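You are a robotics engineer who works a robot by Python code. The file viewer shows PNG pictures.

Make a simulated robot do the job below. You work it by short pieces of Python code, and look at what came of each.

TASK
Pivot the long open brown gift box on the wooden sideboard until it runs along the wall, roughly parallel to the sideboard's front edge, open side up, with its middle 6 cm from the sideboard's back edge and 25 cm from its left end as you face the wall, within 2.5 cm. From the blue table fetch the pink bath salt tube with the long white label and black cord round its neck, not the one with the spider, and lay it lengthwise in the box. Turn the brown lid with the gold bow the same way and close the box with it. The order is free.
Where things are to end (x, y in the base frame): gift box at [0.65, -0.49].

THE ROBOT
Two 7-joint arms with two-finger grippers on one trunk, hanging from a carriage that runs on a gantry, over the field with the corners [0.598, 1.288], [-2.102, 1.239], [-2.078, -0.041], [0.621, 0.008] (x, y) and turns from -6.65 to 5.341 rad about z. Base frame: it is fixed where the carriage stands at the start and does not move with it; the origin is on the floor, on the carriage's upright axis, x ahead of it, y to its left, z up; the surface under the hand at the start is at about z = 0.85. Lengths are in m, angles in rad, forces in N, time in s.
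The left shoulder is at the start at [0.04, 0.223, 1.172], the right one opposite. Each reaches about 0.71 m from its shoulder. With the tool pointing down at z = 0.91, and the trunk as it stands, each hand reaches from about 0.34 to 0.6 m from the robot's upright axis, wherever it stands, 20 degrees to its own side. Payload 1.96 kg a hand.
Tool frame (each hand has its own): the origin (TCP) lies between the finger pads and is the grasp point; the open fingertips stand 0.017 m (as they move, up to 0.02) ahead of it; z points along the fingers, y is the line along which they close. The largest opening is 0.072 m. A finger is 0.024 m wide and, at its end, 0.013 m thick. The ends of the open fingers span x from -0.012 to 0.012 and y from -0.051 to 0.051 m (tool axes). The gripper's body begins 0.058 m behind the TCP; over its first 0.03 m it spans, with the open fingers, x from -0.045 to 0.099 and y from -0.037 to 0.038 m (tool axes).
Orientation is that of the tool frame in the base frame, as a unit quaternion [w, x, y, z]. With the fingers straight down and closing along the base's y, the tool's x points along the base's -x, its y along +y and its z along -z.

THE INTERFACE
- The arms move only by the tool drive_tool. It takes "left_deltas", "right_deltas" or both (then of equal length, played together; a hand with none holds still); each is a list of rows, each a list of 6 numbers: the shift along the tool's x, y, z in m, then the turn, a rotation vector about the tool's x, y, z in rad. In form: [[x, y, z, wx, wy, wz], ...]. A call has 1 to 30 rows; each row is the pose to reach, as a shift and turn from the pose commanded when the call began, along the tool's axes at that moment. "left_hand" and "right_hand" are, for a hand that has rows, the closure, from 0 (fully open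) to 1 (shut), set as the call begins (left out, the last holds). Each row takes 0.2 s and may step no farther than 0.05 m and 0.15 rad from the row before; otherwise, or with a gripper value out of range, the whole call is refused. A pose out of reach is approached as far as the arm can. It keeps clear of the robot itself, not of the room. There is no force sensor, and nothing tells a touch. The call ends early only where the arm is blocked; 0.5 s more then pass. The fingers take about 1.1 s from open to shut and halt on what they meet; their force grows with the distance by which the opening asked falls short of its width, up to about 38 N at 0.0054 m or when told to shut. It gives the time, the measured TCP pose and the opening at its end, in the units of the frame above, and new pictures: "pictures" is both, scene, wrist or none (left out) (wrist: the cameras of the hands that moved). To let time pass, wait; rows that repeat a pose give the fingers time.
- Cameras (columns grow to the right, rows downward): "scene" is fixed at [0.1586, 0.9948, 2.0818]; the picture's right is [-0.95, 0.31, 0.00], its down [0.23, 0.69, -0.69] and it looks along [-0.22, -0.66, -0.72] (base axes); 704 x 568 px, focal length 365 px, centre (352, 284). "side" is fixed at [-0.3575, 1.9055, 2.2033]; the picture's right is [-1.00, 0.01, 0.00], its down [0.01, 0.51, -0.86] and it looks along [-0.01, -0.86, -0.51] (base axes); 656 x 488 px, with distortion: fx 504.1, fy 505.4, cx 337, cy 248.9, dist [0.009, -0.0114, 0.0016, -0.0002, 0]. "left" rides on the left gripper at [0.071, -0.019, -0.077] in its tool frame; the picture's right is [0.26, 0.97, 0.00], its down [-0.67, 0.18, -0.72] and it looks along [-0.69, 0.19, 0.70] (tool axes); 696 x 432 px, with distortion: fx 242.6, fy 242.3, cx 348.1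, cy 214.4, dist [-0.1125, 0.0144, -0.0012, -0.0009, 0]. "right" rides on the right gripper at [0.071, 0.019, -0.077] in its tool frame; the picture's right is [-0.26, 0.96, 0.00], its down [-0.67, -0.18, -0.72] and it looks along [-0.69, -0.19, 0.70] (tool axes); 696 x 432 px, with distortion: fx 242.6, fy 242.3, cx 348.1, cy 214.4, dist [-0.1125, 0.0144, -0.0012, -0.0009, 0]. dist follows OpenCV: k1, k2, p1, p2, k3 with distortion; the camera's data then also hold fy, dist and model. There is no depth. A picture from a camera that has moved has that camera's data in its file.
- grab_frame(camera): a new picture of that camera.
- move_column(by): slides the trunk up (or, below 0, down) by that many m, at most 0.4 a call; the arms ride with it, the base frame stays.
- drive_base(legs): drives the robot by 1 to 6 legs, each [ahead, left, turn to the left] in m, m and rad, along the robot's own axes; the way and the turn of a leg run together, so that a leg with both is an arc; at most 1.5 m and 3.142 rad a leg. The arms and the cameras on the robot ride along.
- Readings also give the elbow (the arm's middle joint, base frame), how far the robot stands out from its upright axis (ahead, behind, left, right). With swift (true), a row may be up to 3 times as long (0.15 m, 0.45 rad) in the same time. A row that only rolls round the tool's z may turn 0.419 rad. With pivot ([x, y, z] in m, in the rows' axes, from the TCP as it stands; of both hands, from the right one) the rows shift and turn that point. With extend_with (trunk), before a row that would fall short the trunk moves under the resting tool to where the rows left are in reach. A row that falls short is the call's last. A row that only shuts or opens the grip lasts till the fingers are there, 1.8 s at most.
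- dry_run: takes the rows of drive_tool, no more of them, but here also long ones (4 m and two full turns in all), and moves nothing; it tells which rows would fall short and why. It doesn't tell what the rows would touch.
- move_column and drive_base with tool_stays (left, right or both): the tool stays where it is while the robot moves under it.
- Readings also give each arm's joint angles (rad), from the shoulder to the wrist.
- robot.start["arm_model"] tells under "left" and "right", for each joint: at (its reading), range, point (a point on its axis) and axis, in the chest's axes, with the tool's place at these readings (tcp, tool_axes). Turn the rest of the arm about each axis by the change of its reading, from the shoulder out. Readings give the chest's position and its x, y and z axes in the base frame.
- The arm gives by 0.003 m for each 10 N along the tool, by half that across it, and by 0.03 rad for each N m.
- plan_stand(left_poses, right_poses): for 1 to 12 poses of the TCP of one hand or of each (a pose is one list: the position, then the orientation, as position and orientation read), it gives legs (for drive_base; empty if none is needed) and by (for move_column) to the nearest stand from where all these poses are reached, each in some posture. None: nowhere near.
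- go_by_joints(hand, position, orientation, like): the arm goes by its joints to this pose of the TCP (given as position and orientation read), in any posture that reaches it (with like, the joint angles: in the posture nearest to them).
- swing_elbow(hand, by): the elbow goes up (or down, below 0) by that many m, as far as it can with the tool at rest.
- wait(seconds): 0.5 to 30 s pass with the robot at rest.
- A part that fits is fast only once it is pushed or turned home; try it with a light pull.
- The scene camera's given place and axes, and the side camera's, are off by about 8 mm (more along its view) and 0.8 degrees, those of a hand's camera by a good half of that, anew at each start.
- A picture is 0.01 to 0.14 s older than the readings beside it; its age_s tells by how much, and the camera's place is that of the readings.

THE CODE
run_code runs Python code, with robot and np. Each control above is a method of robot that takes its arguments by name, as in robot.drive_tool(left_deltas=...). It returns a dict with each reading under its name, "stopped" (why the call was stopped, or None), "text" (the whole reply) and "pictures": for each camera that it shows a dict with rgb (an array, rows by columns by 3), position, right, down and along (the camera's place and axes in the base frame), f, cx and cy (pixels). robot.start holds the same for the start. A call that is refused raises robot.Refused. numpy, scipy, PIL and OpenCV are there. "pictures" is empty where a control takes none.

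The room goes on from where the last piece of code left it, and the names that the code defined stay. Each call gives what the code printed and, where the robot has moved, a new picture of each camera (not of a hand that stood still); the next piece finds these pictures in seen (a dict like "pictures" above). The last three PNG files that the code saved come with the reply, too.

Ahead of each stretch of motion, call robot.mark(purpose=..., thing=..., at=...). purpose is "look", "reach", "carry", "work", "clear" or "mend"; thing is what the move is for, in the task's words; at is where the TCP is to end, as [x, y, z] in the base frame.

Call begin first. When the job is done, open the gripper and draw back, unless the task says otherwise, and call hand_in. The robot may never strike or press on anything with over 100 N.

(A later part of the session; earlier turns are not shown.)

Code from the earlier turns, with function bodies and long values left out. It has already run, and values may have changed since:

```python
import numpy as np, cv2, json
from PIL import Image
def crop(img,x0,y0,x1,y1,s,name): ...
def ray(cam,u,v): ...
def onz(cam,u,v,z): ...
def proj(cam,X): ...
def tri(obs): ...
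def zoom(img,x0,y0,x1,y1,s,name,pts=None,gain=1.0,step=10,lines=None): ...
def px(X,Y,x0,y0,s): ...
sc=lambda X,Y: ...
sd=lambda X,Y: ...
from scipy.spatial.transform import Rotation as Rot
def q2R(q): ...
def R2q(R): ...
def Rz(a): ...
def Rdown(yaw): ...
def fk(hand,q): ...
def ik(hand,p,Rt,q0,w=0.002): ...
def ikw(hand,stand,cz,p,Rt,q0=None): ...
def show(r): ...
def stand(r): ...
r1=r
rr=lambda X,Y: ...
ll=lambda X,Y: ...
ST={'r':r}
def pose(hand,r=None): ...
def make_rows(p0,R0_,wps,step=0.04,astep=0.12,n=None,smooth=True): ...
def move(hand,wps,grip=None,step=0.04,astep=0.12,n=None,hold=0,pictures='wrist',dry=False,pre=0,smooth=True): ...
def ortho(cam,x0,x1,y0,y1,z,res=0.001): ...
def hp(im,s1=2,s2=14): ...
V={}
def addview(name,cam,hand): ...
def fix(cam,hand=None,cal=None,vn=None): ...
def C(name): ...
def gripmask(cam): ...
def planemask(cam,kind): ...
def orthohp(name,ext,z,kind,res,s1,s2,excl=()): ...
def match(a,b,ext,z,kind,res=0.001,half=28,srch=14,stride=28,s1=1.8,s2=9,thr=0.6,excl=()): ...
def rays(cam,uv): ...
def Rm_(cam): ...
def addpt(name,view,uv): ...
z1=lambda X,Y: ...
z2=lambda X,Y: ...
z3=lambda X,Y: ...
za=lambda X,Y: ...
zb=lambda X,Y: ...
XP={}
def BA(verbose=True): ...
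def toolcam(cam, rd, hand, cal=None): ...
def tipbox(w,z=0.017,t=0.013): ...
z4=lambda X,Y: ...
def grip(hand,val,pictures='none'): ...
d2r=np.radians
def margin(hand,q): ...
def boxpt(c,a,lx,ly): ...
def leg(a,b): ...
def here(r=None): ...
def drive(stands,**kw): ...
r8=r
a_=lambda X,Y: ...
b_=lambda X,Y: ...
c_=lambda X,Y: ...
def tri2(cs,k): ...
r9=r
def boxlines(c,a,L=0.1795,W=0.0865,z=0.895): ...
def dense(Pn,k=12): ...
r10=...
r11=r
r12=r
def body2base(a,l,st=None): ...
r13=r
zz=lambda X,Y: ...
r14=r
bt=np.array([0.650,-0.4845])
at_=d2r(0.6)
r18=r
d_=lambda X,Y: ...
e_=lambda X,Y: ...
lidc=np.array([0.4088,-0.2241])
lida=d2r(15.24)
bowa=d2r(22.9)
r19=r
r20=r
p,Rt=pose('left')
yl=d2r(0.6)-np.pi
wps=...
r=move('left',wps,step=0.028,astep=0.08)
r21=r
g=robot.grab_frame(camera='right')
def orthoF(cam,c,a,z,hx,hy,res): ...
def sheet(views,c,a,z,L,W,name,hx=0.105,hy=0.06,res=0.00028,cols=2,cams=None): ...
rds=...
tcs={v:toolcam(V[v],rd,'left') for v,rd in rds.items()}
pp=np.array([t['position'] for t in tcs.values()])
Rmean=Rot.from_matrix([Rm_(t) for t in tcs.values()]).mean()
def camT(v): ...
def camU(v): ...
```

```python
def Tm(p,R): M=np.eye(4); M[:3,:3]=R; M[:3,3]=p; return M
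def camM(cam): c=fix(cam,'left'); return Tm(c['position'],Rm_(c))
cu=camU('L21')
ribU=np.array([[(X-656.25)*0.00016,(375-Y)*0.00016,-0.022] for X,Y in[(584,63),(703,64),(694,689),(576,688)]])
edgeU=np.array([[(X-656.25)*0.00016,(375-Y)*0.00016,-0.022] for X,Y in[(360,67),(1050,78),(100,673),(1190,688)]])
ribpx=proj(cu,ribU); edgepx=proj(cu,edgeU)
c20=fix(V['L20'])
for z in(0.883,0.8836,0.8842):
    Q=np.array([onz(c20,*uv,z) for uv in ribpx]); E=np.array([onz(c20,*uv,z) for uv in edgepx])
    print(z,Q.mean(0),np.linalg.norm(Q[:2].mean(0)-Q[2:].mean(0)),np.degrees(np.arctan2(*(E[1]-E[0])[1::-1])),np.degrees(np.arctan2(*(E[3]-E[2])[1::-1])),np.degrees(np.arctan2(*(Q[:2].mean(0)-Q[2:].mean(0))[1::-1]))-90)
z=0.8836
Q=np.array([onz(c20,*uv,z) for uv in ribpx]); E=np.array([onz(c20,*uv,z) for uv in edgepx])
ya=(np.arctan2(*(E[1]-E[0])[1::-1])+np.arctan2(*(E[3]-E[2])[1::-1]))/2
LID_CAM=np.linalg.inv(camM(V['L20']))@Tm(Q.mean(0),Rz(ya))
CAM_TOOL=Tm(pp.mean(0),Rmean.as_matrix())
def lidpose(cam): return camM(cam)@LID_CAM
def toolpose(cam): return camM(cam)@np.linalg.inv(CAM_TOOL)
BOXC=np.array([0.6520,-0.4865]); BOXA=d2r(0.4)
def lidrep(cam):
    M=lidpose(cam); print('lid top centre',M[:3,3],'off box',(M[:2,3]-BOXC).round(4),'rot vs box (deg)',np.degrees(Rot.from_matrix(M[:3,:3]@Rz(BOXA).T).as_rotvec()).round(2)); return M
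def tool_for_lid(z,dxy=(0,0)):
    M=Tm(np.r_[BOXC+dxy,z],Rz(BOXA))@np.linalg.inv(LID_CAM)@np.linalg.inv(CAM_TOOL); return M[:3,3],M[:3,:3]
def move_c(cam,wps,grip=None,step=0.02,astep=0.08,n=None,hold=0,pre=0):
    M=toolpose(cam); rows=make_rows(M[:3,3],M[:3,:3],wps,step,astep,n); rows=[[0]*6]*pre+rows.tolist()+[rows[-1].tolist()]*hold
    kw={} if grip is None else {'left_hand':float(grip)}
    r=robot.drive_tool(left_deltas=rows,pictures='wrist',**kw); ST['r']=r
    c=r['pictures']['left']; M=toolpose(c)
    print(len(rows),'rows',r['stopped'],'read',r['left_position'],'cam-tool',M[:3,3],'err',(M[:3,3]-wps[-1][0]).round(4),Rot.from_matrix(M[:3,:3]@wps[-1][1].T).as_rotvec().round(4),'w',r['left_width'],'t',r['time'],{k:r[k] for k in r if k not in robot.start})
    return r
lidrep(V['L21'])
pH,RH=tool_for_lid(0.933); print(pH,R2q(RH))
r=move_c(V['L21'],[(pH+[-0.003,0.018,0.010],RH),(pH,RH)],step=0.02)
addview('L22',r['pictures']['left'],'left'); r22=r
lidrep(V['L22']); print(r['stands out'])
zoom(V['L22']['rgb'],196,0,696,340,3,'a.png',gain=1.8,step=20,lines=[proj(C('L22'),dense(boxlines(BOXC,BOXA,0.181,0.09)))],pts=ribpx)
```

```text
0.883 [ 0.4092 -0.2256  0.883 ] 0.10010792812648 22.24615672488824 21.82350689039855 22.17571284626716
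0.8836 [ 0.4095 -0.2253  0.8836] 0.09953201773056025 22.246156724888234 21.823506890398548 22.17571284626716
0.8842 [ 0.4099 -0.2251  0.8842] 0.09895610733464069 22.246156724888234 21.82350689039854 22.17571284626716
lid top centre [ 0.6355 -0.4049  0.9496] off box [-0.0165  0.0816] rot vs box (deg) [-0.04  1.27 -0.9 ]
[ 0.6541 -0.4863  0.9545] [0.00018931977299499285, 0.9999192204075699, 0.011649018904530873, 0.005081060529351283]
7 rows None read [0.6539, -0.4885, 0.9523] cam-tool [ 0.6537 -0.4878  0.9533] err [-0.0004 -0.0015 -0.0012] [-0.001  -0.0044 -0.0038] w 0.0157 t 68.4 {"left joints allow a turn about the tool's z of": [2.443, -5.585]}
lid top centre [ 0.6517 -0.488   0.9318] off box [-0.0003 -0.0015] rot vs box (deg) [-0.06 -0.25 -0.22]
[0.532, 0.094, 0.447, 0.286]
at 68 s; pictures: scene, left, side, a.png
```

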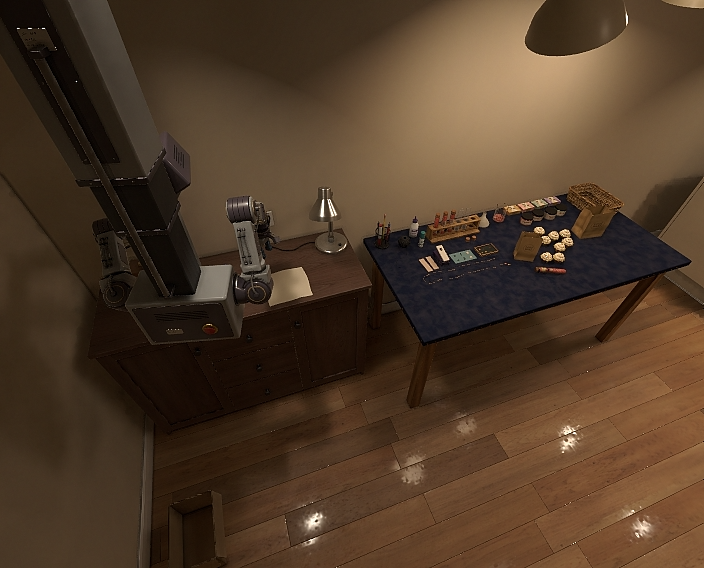

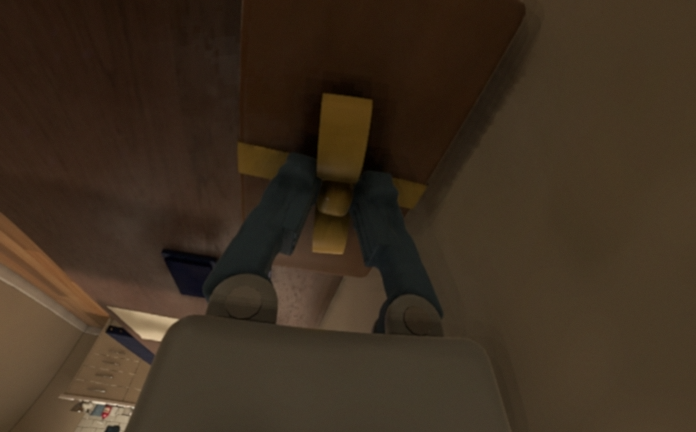

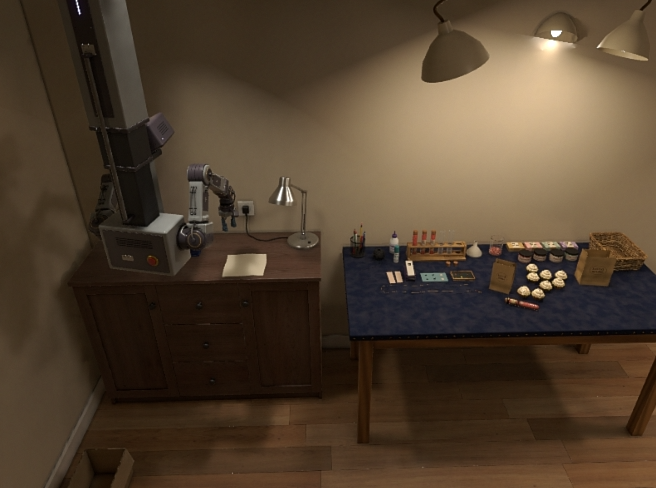

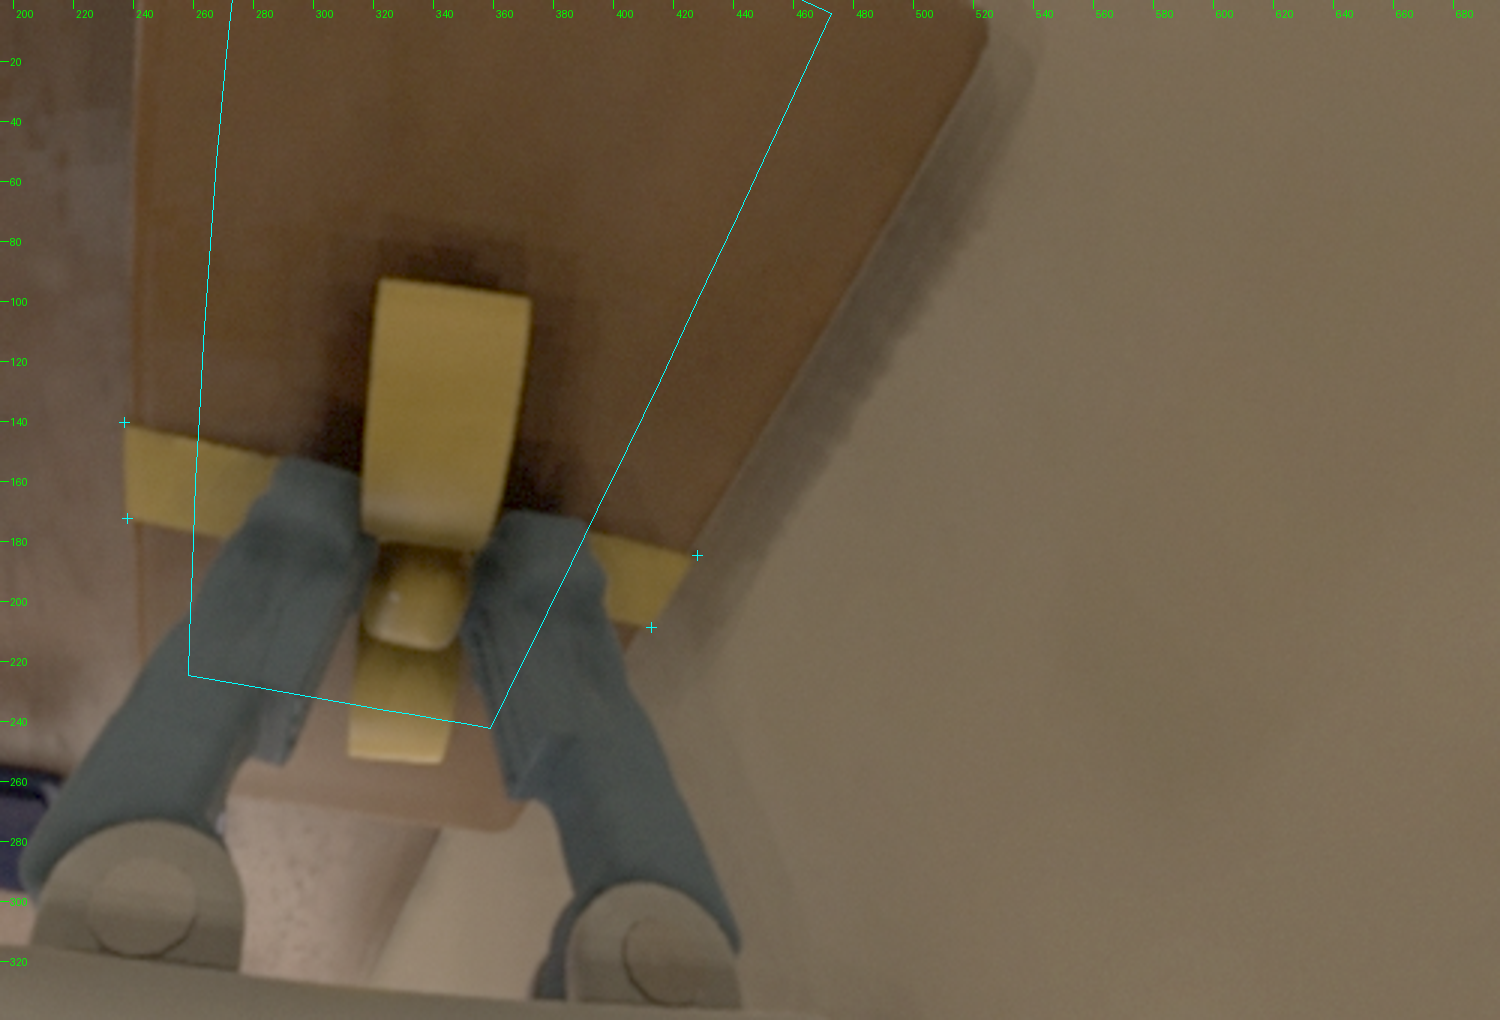

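```python
p1,R1_=tool_for_lid(0.9305,(0.0003,0.0001)); p2,_=tool_for_lid(0.9195,(0.0003,0.0001))
M=toolpose(V['L22'])
def rowto(M,p,Rr_): return np.r_[(p-M[:3,3])@M[:3,:3],Rot.from_matrix(M[:3,:3].T@Rr_).as_rotvec()].tolist()
rows=[rowto(M,p1,R1_)]+[rowto(M,p1+(p2-p1)*f,R1_) for f in(0.15,0.42,0.72,1.0)]
r=robot.drive_tool(left_deltas=rows,pictures='wrist'); ST['r']=r
addview('L23',r['pictures']['left'],'left'); r23=r
print(r['stopped'],r['left_position'],r['left_width']); lidrep(V['L23'])
zoom(V['L23']['rgb'],196,0,696,340,3,'a.png',gain=1.8,step=20,pts=np.vstack([ribpx,edgepx]))
g=robot.grab_frame(camera='right'); addview('R23',g['pictures']['right'],'right')
zoom(V['R23']['rgb'],380,220,560,360,7,'b.png',gain=2.0,step=20)
```

```text
None [0.6533, -0.4864, 0.9432] 0.0157
lid top centre [ 0.6535 -0.4871  0.9191] off box [ 0.0015 -0.0006] rot vs box (deg) [-0.12 -0.34  0.2 ]
at 70 s; pictures: scene, left, side, a.png, b.png
```

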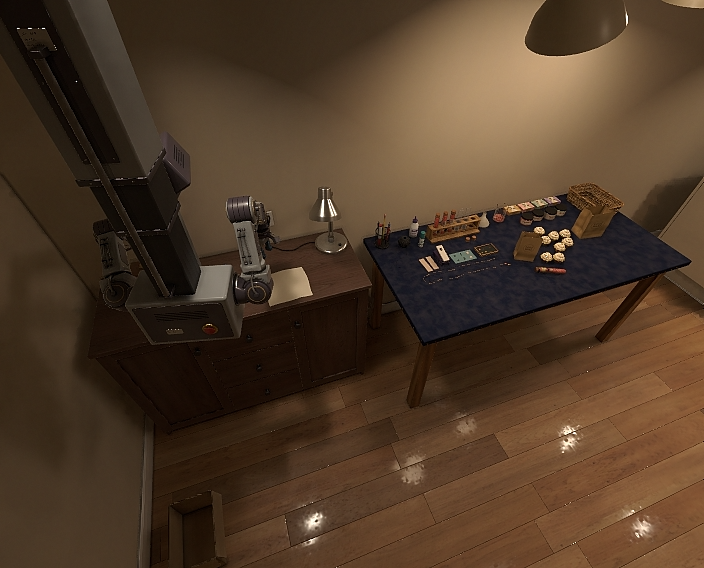

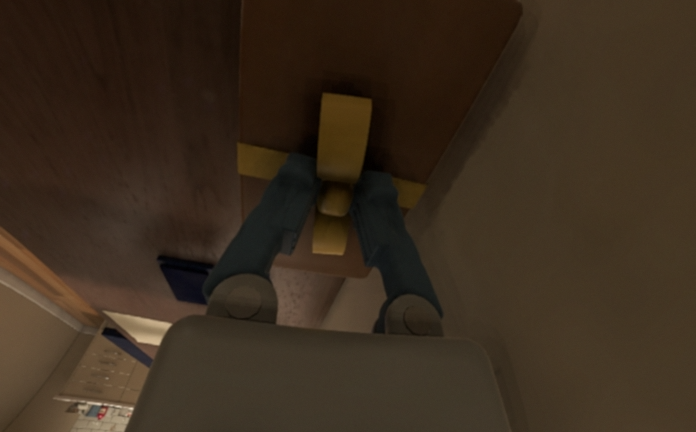

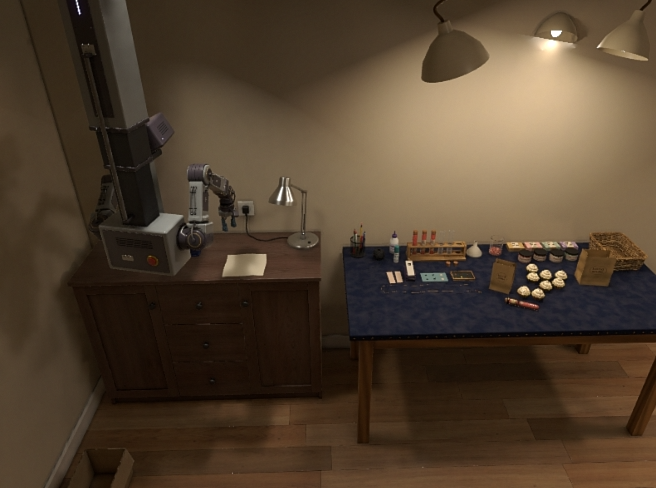

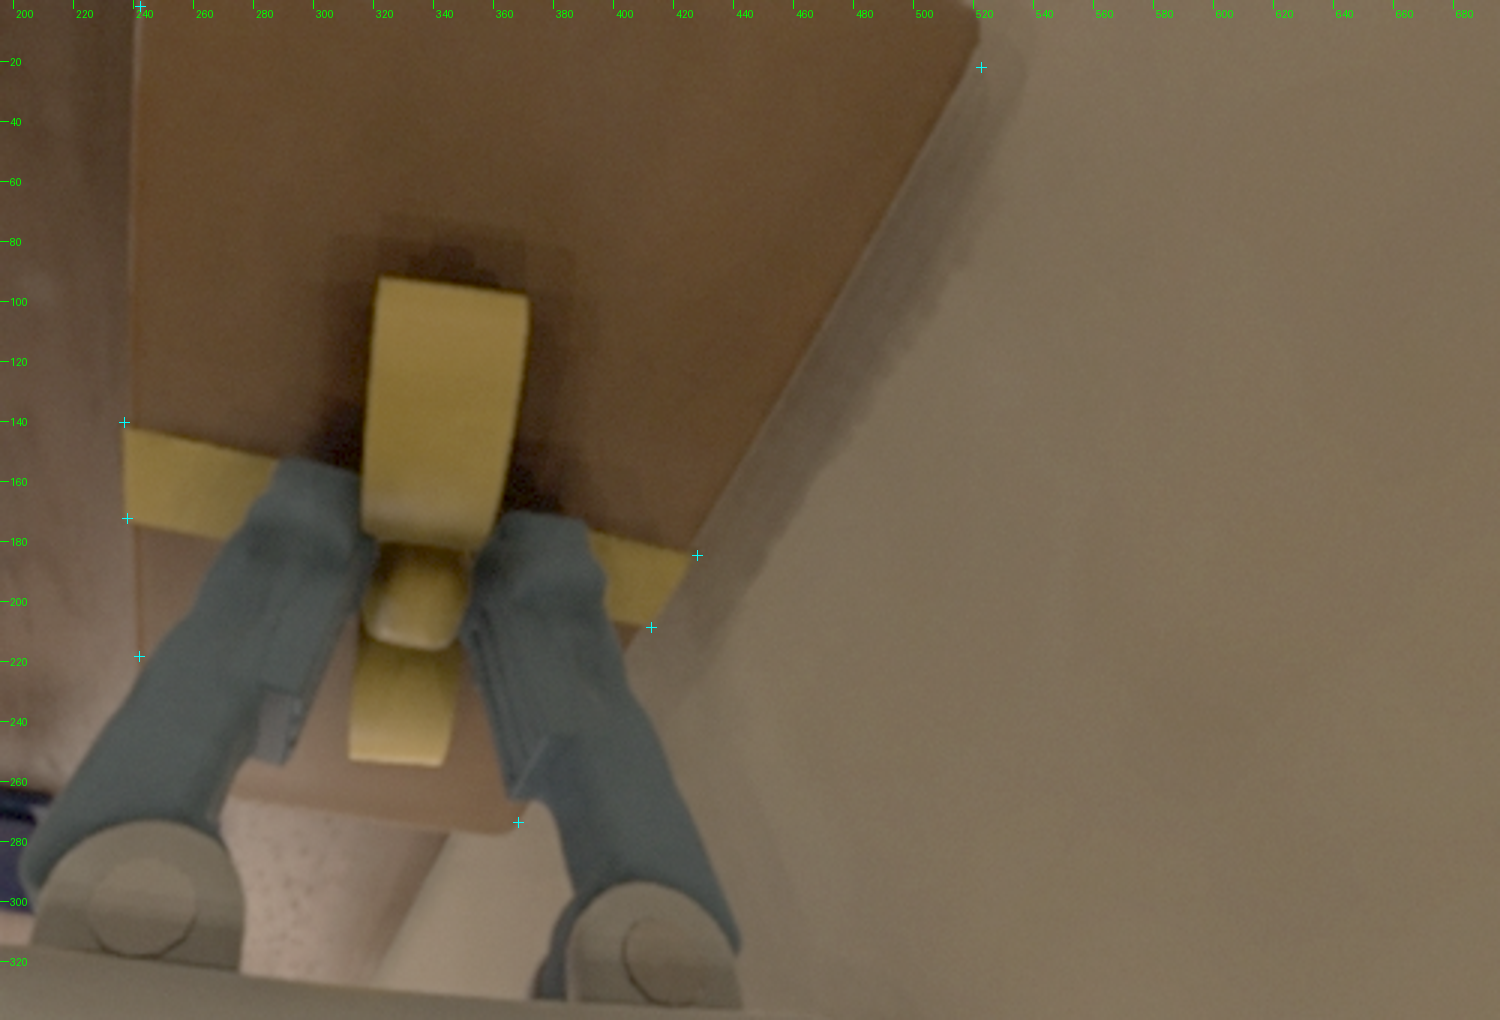

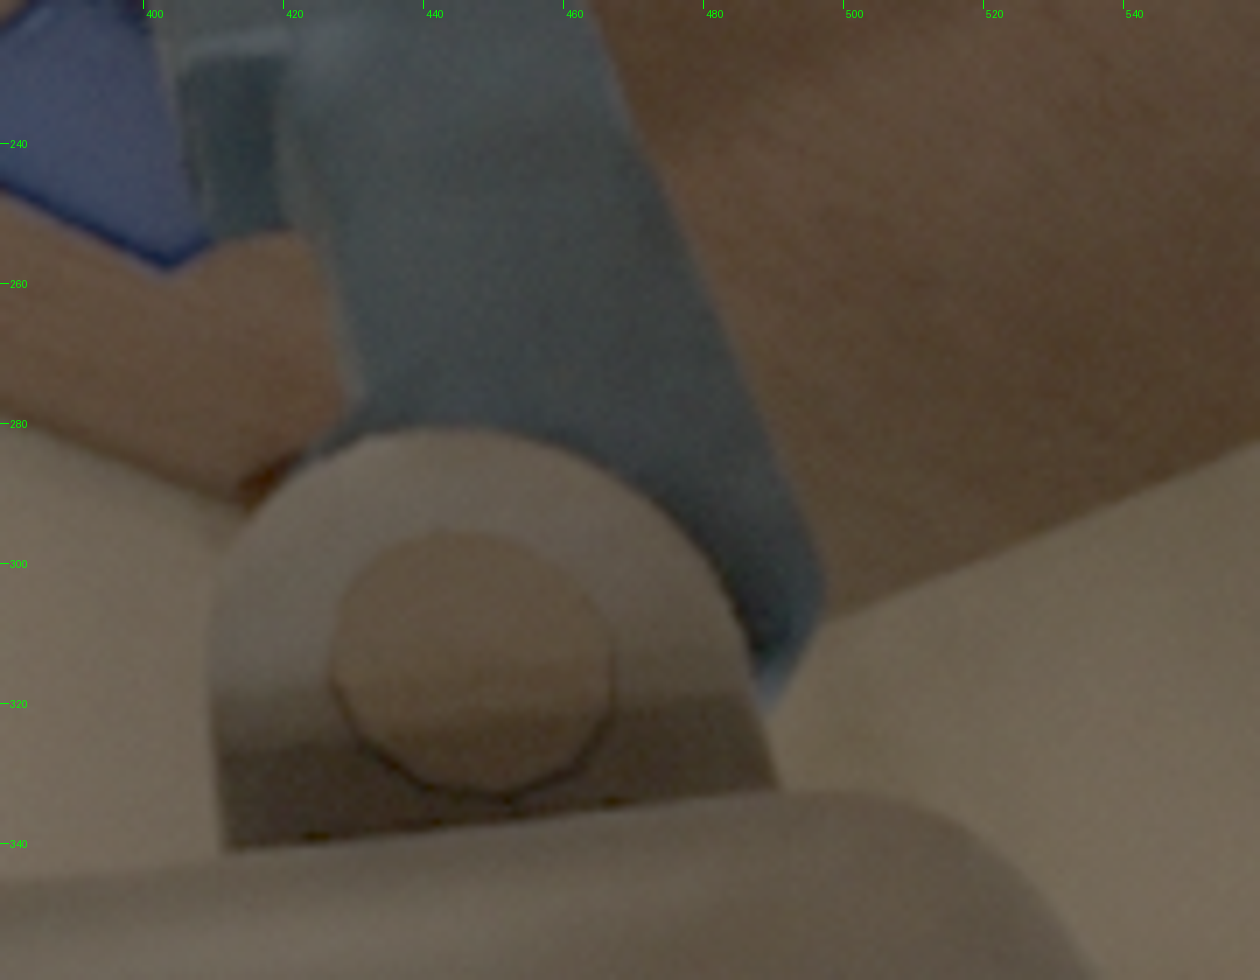

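```python
def fkbase(r,hand='left'):
    p,Rr_,_,_=fk(hand,r[hand+'_joint angles']); A=np.array(r['chest axes']).T
    return A@p+r['chest position'],A@Rr_
for nm,rd in(('L19',r19),('L20',r20),('L21',r21),('L22',r22),('L23',r23)):
    M=toolpose(V[nm]); pf,Rf=fkbase(rd); p,Rt=pose('left',rd)
    print(nm,'read',p,'cam',M[:3,3],'fk',pf,'| rot read',Rot.from_matrix(Rt@Rdown(np.pi).T).as_rotvec(),'cam',Rot.from_matrix(M[:3,:3]@Rdown(np.pi).T).as_rotvec(),'fk',Rot.from_matrix(Rf@Rdown(np.pi).T).as_rotvec(),rd['left_joint angles'],V[nm]['age_s'])
g=robot.grab_frame(camera='left'); addview('L23b',g['pictures']['left'],'left'); print(toolpose(V['L23b'])[:3,3],{k:g[k] for k in g if k in('left_position','time')})
sheet(['L22','L23'],(0,0),0,-0.022,0.188,0.098,'a.png',res=0.00016,cols=1,cams=[camU('L22'),camU('L23b')])
ims=[]
for v in('L21','L22','L23'):
    im=ortho(C(v),0.30,0.78,-0.47,-0.25,0.8515,0.0008); ims.append((255*np.clip(im/110.,0,1)**0.7).astype(np.uint8))
Image.fromarray(np.vstack(ims)).resize((1200,1650)).save('b.png')
```

```text
L19 read [ 0.4099 -0.2233  0.9058] cam [ 0.4104 -0.2243  0.9053] fk [ 0.4109 -0.2243  0.9063] | rot read [-0.     -0.008   0.3924] cam [ 0.0005 -0.008   0.3933] fk [-0.0006 -0.0085  0.3921] [2.318, -0.183, 0.63, 2.128, 0.353, -0.223, -0.466] 0.042
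L20 read [ 0.4099 -0.2233  0.9056] cam [ 0.4115 -0.2244  0.9051] fk [ 0.411  -0.2238  0.9058] | rot read [-0.     -0.0101  0.4026] cam [ 0.0015 -0.0101  0.4009] fk [ 0.0012 -0.0094  0.4011] [2.316, -0.183, 0.63, 2.128, 0.353, -0.223, -0.457] 0.021
L21 read [ 0.6368 -0.4051  0.9707] cam [ 0.6381 -0.4048  0.9711] fk [ 0.6362 -0.4043  0.9713] | rot read [0.    0.008 0.004] cam [-0.0008  0.012   0.0076] fk [-0.0006  0.011   0.0044] [2.436, 0.305, -0.052, 1.763, 0.229, -0.628, -1.721] 0.039
L22 read [ 0.6539 -0.4885  0.9523] cam [ 0.6537 -0.4878  0.9533] fk [ 0.6527 -0.4875  0.9543] | rot read [-0.002 -0.012  0.02 ] cam [-0.0014 -0.0146  0.0195] fk [-0.0012 -0.0152  0.021 ] [2.128, 0.284, -0.049, 1.237, 0.187, -0.859, -1.738] 0.031
L23 read [ 0.6533 -0.4864  0.9432] cam [ 0.6554 -0.4869  0.9407] fk [ 0.6532 -0.486   0.9438] | rot read [-0.    -0.014  0.028] cam [-0.0025 -0.016   0.0269] fk [-0.0026 -0.0145  0.0298] [2.107, 0.29, -0.044, 1.241, 0.183, -0.833, -1.728] 0.024
[ 0.6554 -0.4869  0.9407] {}
at 70 s; pictures: a.png, b.png
```

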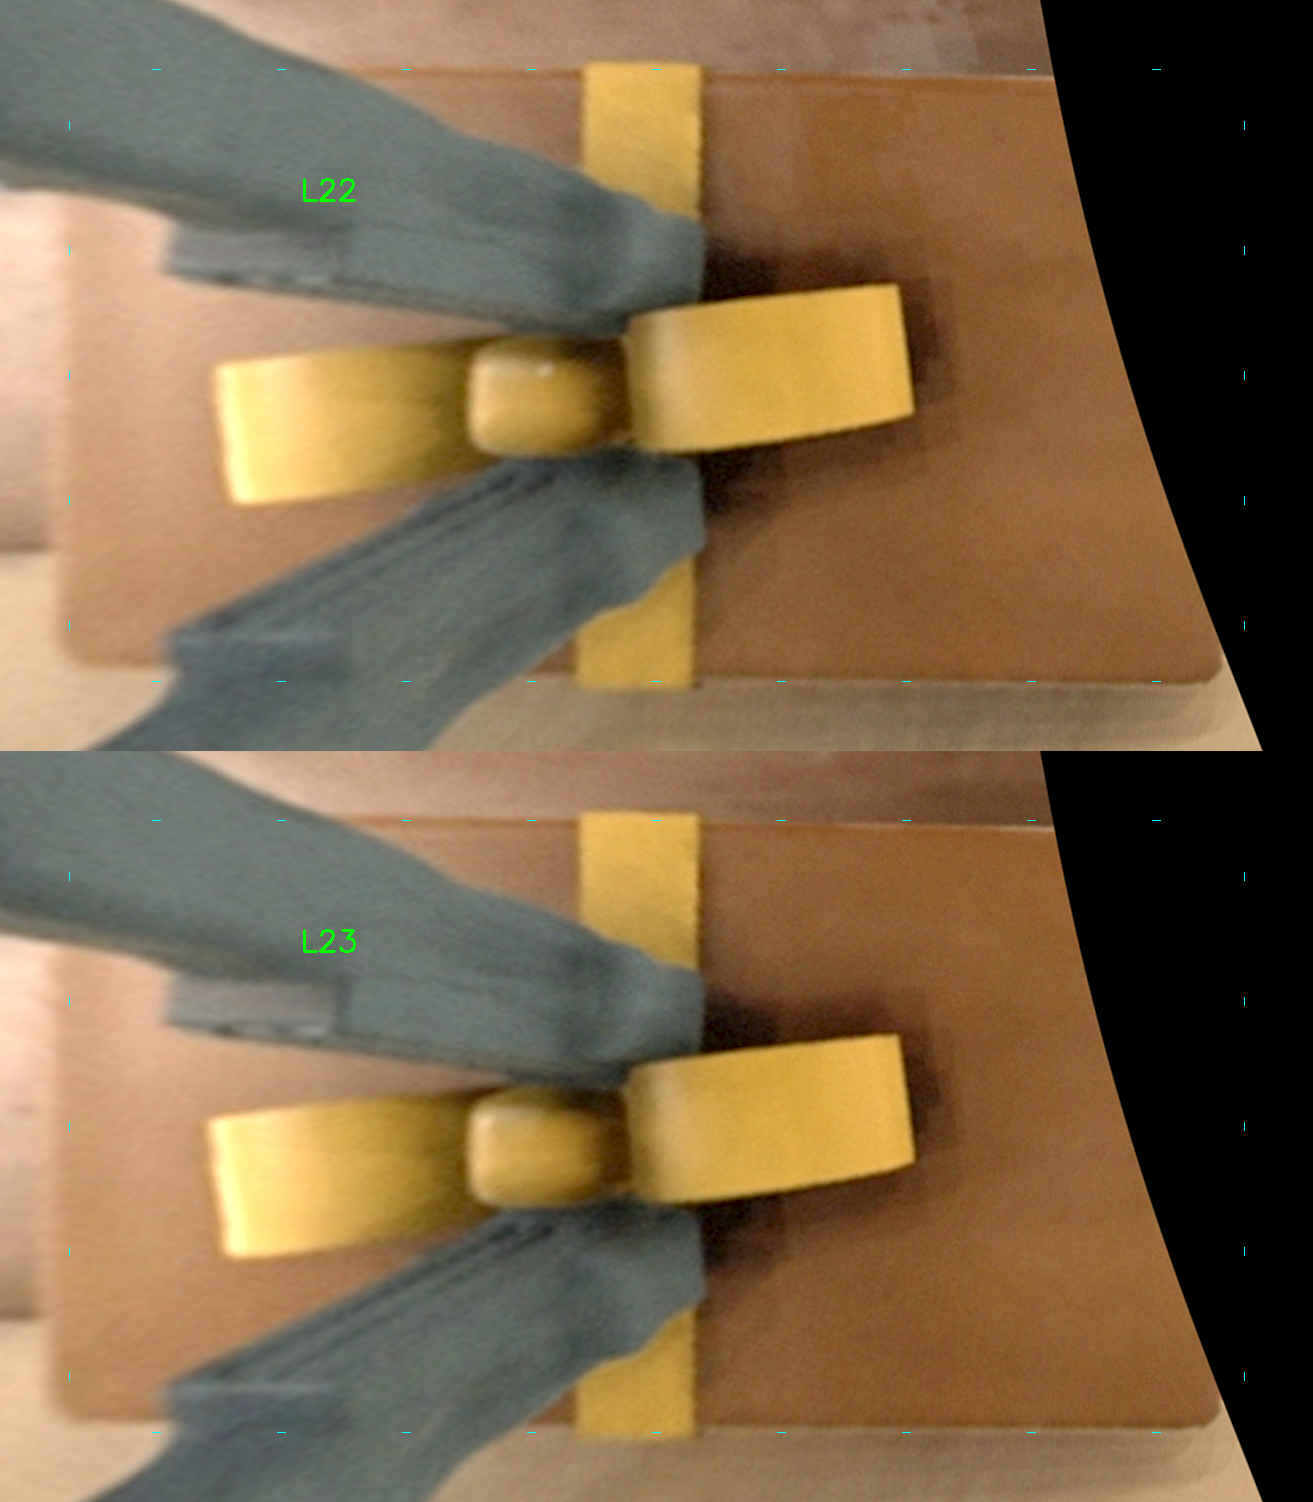

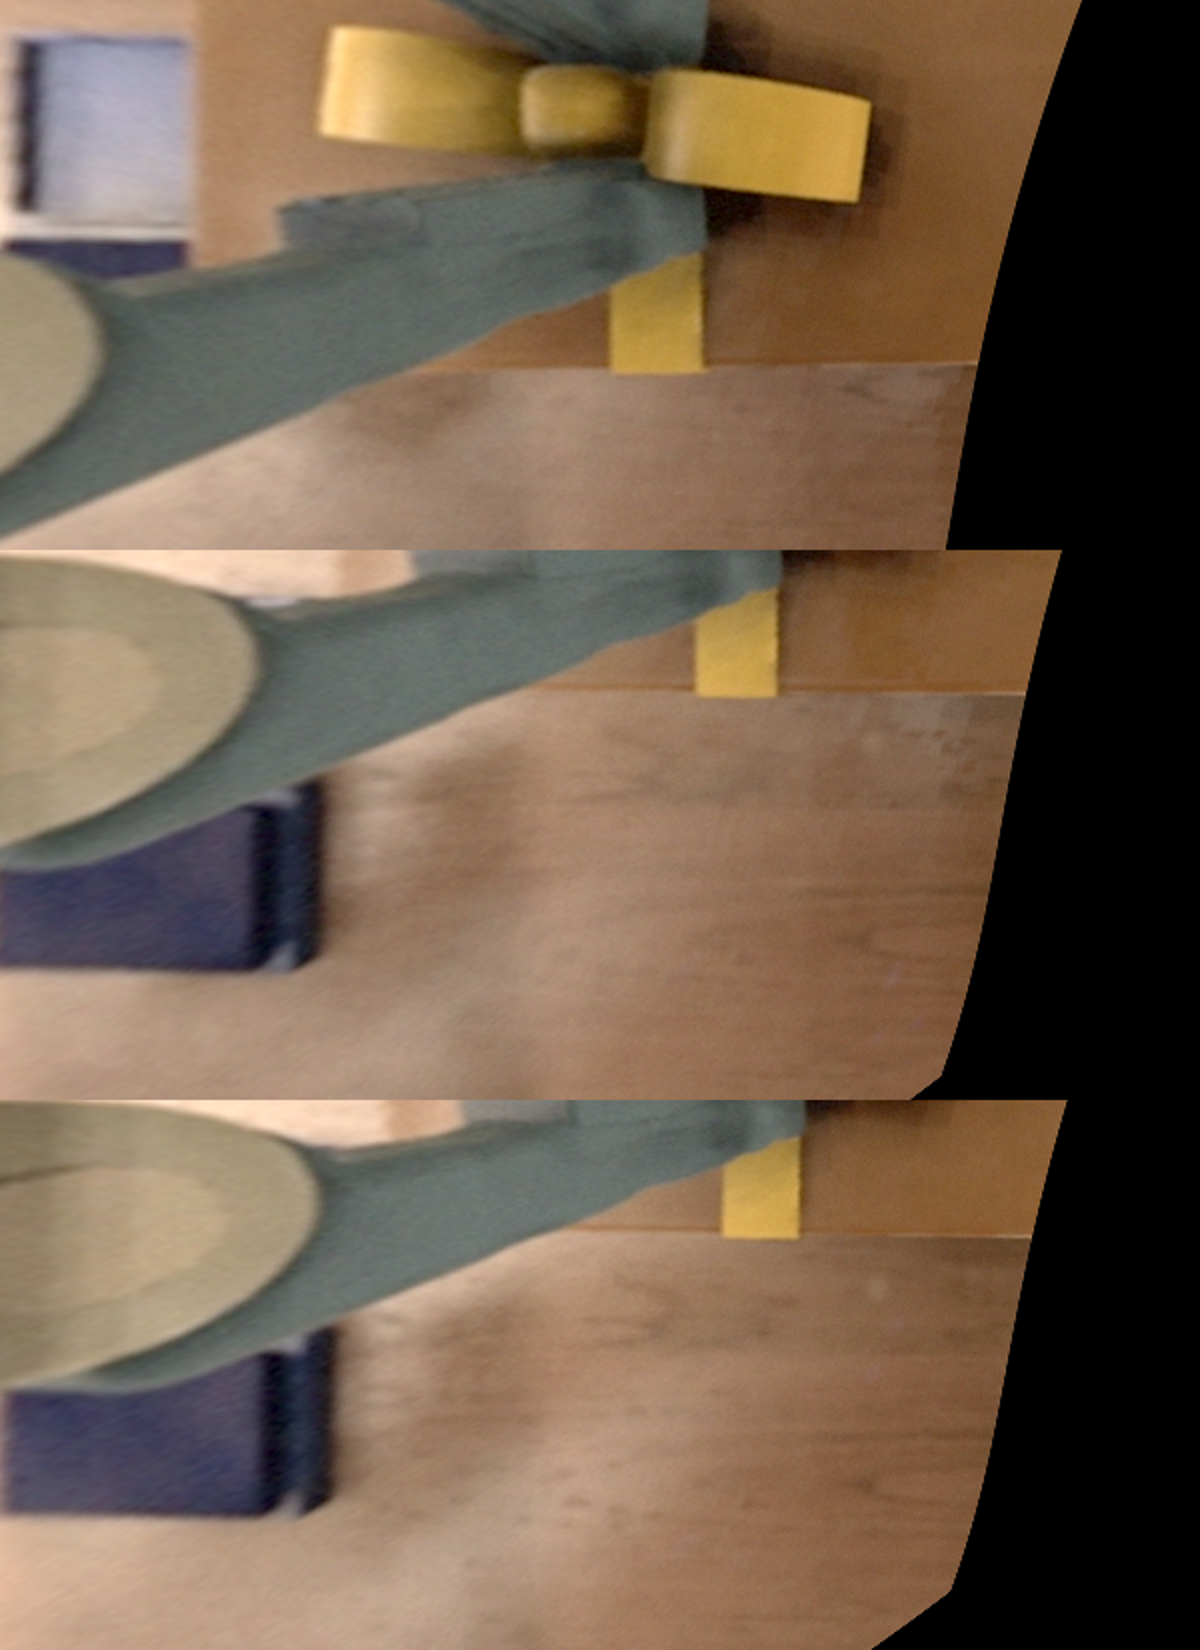

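```python
def wallview(v,c,a,off,hx=0.105,z0=0.84,z1=0.905,res=0.0002):
    cam=C(v); xs=np.arange(-hx,hx,res); zs=np.arange(z1,z0,-res); X,Zz=np.meshgrid(xs,zs)
    Pw=np.c_[X.ravel(),np.full(X.size,off),np.zeros(X.size)]@Rz(a).T+[c[0],c[1],0]; Pw[:,2]=Zz.ravel()
    uv=proj(cam,Pw).astype(np.float32)
    im=cv2.remap(cam['rgb'],uv[:,0].reshape(X.shape),uv[:,1].reshape(X.shape),cv2.INTER_CUBIC).astype(float)
    im=(255*np.clip(im/np.percentile(im,99),0,1)**0.6).astype(np.uint8).copy()
    for z in np.arange(0.845,0.9001,0.005):
        y=int(round((z1-z)/res))
        for x in(0,250,480,800): cv2.line(im,(x,y),(x+12,y),(0,255,255),1)
        cv2.putText(im,'%.3f'%z,(14,y+4),0,0.4,(0,255,0),1)
    cv2.putText(im,v,(900,30),0,0.8,(0,255,0),2); return im
Image.fromarray(np.vstack([wallview('L13',BOXC,BOXA,0.045),wallview('L14',BOXC,BOXA,0.045),wallview('R8',(0.8055,-0.305),d2r(55.5),0.045),wallview('L8',(0.8055,-0.305),d2r(55.5),0.045)])).save('a.png')
Image.fromarray(np.vstack([wallview('L12',lidc,lida,-0.049),wallview('L12',lidc,lida+np.pi/2,-0.094),wallview('L0',lidc,lida,0.049),wallview('R8',lidc,lida+np.pi/2,0.094)])).save('b.png')
```

```text
at 70 s; pictures: a.png, b.png
```

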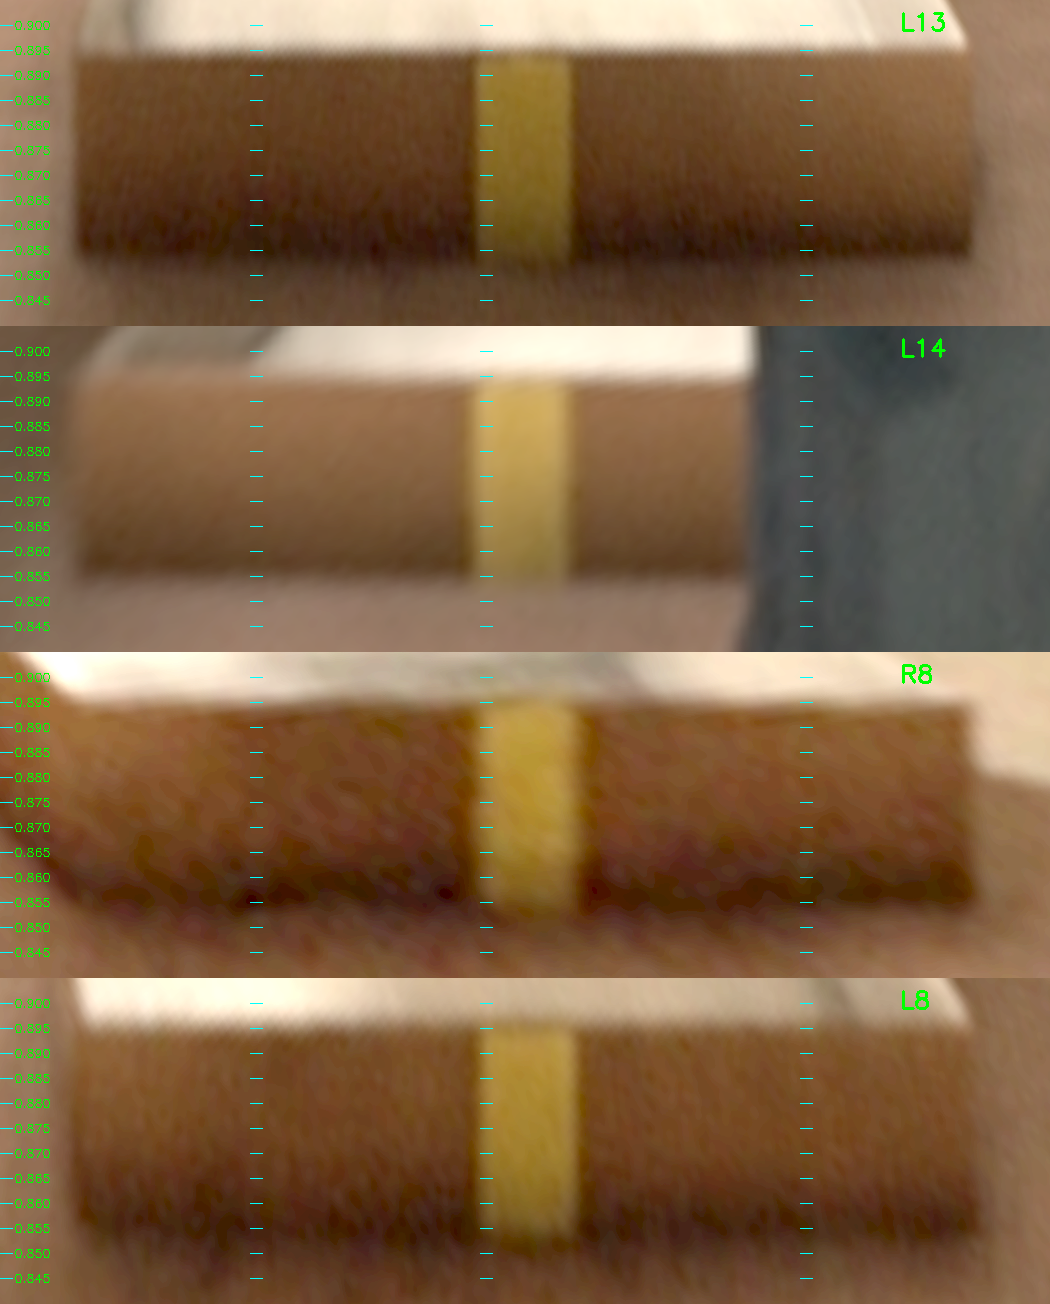

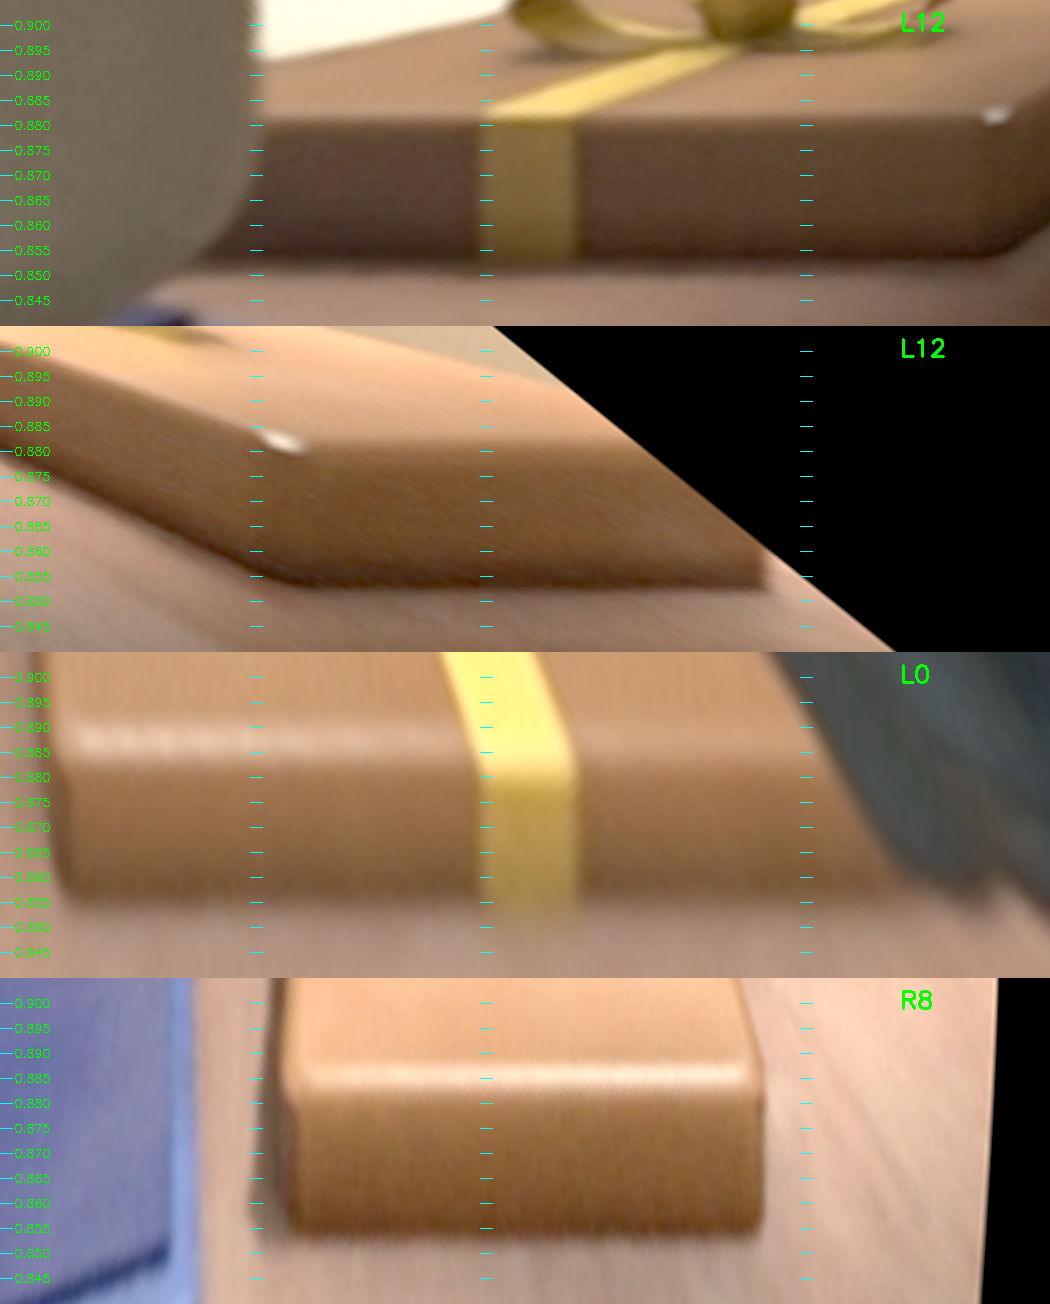

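```python
# edge segments in the 0.16 mm ortho picture: (x0,y0,x1,y1,height above lid top)
SEG={'front near':(760,73,1000,77,0),'front far':(400,67,560,70,0),'back near':(740,679,1170,685,0),'back far':(90,667,150,669,0),'far end':(62,260,60,520,0),
'rib f end':(595,63,690,64,0),'rib b end':(586,688,684,689,0),'rib f near':(703,80,701,200,0),'rib f far':(584,80,583,160,0),'rib b near':(695,580,694,675,0),'rib b far':(577,640,576,678,0),
'loop n end':(898,298,911,400,0.012),'loop f end':(216,380,229,490,0.014),'loop n front':(720,298,880,285,0.018),'loop n back':(740,445,890,420,0.018),'loop f front':(240,361,400,345,0.018),'loop f back':(250,503,370,495,0.018),'knot far':(468,375,470,420,0.02)}
def edgeoffs(v):
    im=orthoF(camU(v),(0,0),0,-0.022,0.105,0.06,0.00016).astype(np.float32); out={}
    for k,(x0,y0,x1,y1,hh) in SEG.items():
        t=np.array([x1-x0,y1-y0],float); t/=np.linalg.norm(t); nn=np.array([-t[1],t[0]])
        s=np.linspace(0,1,60)[:,None,None]; o=np.arange(-45,45.1,0.5)
        Pp=np.array([x0,y0])+s*np.array([x1-x0,y1-y0])+o[None,:,None]*nn
        pr=cv2.remap(im,Pp[...,0].astype(np.float32),Pp[...,1].astype(np.float32),cv2.INTER_LINEAR).mean(0)
        out[k]=(o,pr,nn)
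    return out
from scipy.ndimage import gaussian_filter1d
def lidshift(va,vb,win=22,verbose=True):
    ea,eb=edgeoffs(va),edgeoffs(vb); cam=camU(va)['position']; A=[];b=[]
    for k,(x0,y0,x1,y1,hh) in SEG.items():
        pos=[]
        for e in(ea,eb):
            o,pr,nn=e[k]; l=np.log(pr+3); ch=np.c_[l[:,0]-l[:,2],l[:,1]-l[:,2],l[:,1]-l[:,0],0.6*l.mean(1)]
            g=np.linalg.norm(gaussian_filter1d(ch,5,axis=0,order=1),axis=1); g[np.abs(o)>win]=0
            w=np.clip(g-0.6*g.max(),0,None); pos.append((w*o).sum()/w.sum())
        d=(pos[1]-pos[0])*0.00016; nn=np.array([nn[0],-nn[1]])
        P0_=np.array([((x0+x1)/2-656.25)*0.00016,(375-(y0+y1)/2)*0.00016,-0.022]); f=(cam[2]+0.022-hh)/(cam[2]+0.022); X=cam+(P0_-cam)*f
        J=np.zeros((2,3)); J[0,0]=J[1,1]=1/f; J[:,2]=(P0_-cam)[:2]/(cam[2]-X[2])
        rr_=X-[-0.0027,0,-0.022]; Sk=np.array([[0,rr_[2],-rr_[1]],[-rr_[2],0,rr_[0]],[rr_[1],-rr_[0],0]])
        A.append(nn@J@np.c_[np.eye(3),Sk]); b.append(d)
    A=np.array(A);b=np.array(b); w=np.ones(len(b))
    for it in range(8):
        x=np.linalg.lstsq(A*w[:,None],b*w,rcond=None)[0]; w=1/np.sqrt(1+((b-A@x)/0.0002)**2)
    if verbose: print({k:(round(bb*1e3,2),round(e*1e3,2)) for k,bb,e in zip(SEG,b.tolist(),(b-A@x).tolist())})
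    print(va,vb,'shift mm',(x[:3]*1e3).round(2),'rot deg',np.degrees(x[3:]).round(2)); return x
lidshift('L20','L22',verbose=False); lidshift('L21','L22',verbose=False); x=lidshift('L22','L23b'); lidshift('L22','L23',verbose=False)
zoom(V['L22']['rgb'],40,220,240,380,6,'a.png',gain=1.6,pts=proj(C('L22'),np.array([XP[k] for k in('bluecorner','blue4')])))
zoom(V['L23b']['rgb'],40,220,240,380,6,'b.png',gain=1.6,pts=proj(C('L23'),np.array([XP[k] for k in('bluecorner','blue4')])))
```

```text
L20 L22 shift mm [-0.58  0.17 -0.8 ] rot deg [ 0.43  0.17 -0.4 ]
L21 L22 shift mm [0.03 0.01 0.02] rot deg [-0.02 -0.14  0.15]
{'front near': (0.1, 0.3), 'front far': (-0.32, -0.06), 'back near': (-0.79, -0.09), 'back far': (0.57, 0.06), 'far end': (1.65, -0.16), 'rib f end': (-0.25, 0.0), 'rib b end': (-0.26, -0.0), 'rib f near': (0.37, -0.01), 'rib f far': (1.0, 0.4), 'rib b near': (-0.03, 0.11), 'rib b far': (-0.07, -0.01), 'loop n end': (-0.26, -0.13), 'loop f end': (1.54, 0.69), 'loop n front': (-0.1, -0.01), 'loop n back': (-0.08, 0.07), 'loop f front': (-0.07, -0.15), 'loop f back': (0.23, 0.04), 'knot far': (0.1, -0.01)}
L22 L23b shift mm [-0.13  0.12  0.09] rot deg [0.37 0.6  0.14]
L22 L23 shift mm [-0.13  0.07  0.14] rot deg [0.42 0.54 0.12]
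at 70 s; pictures: a.png, b.png
```

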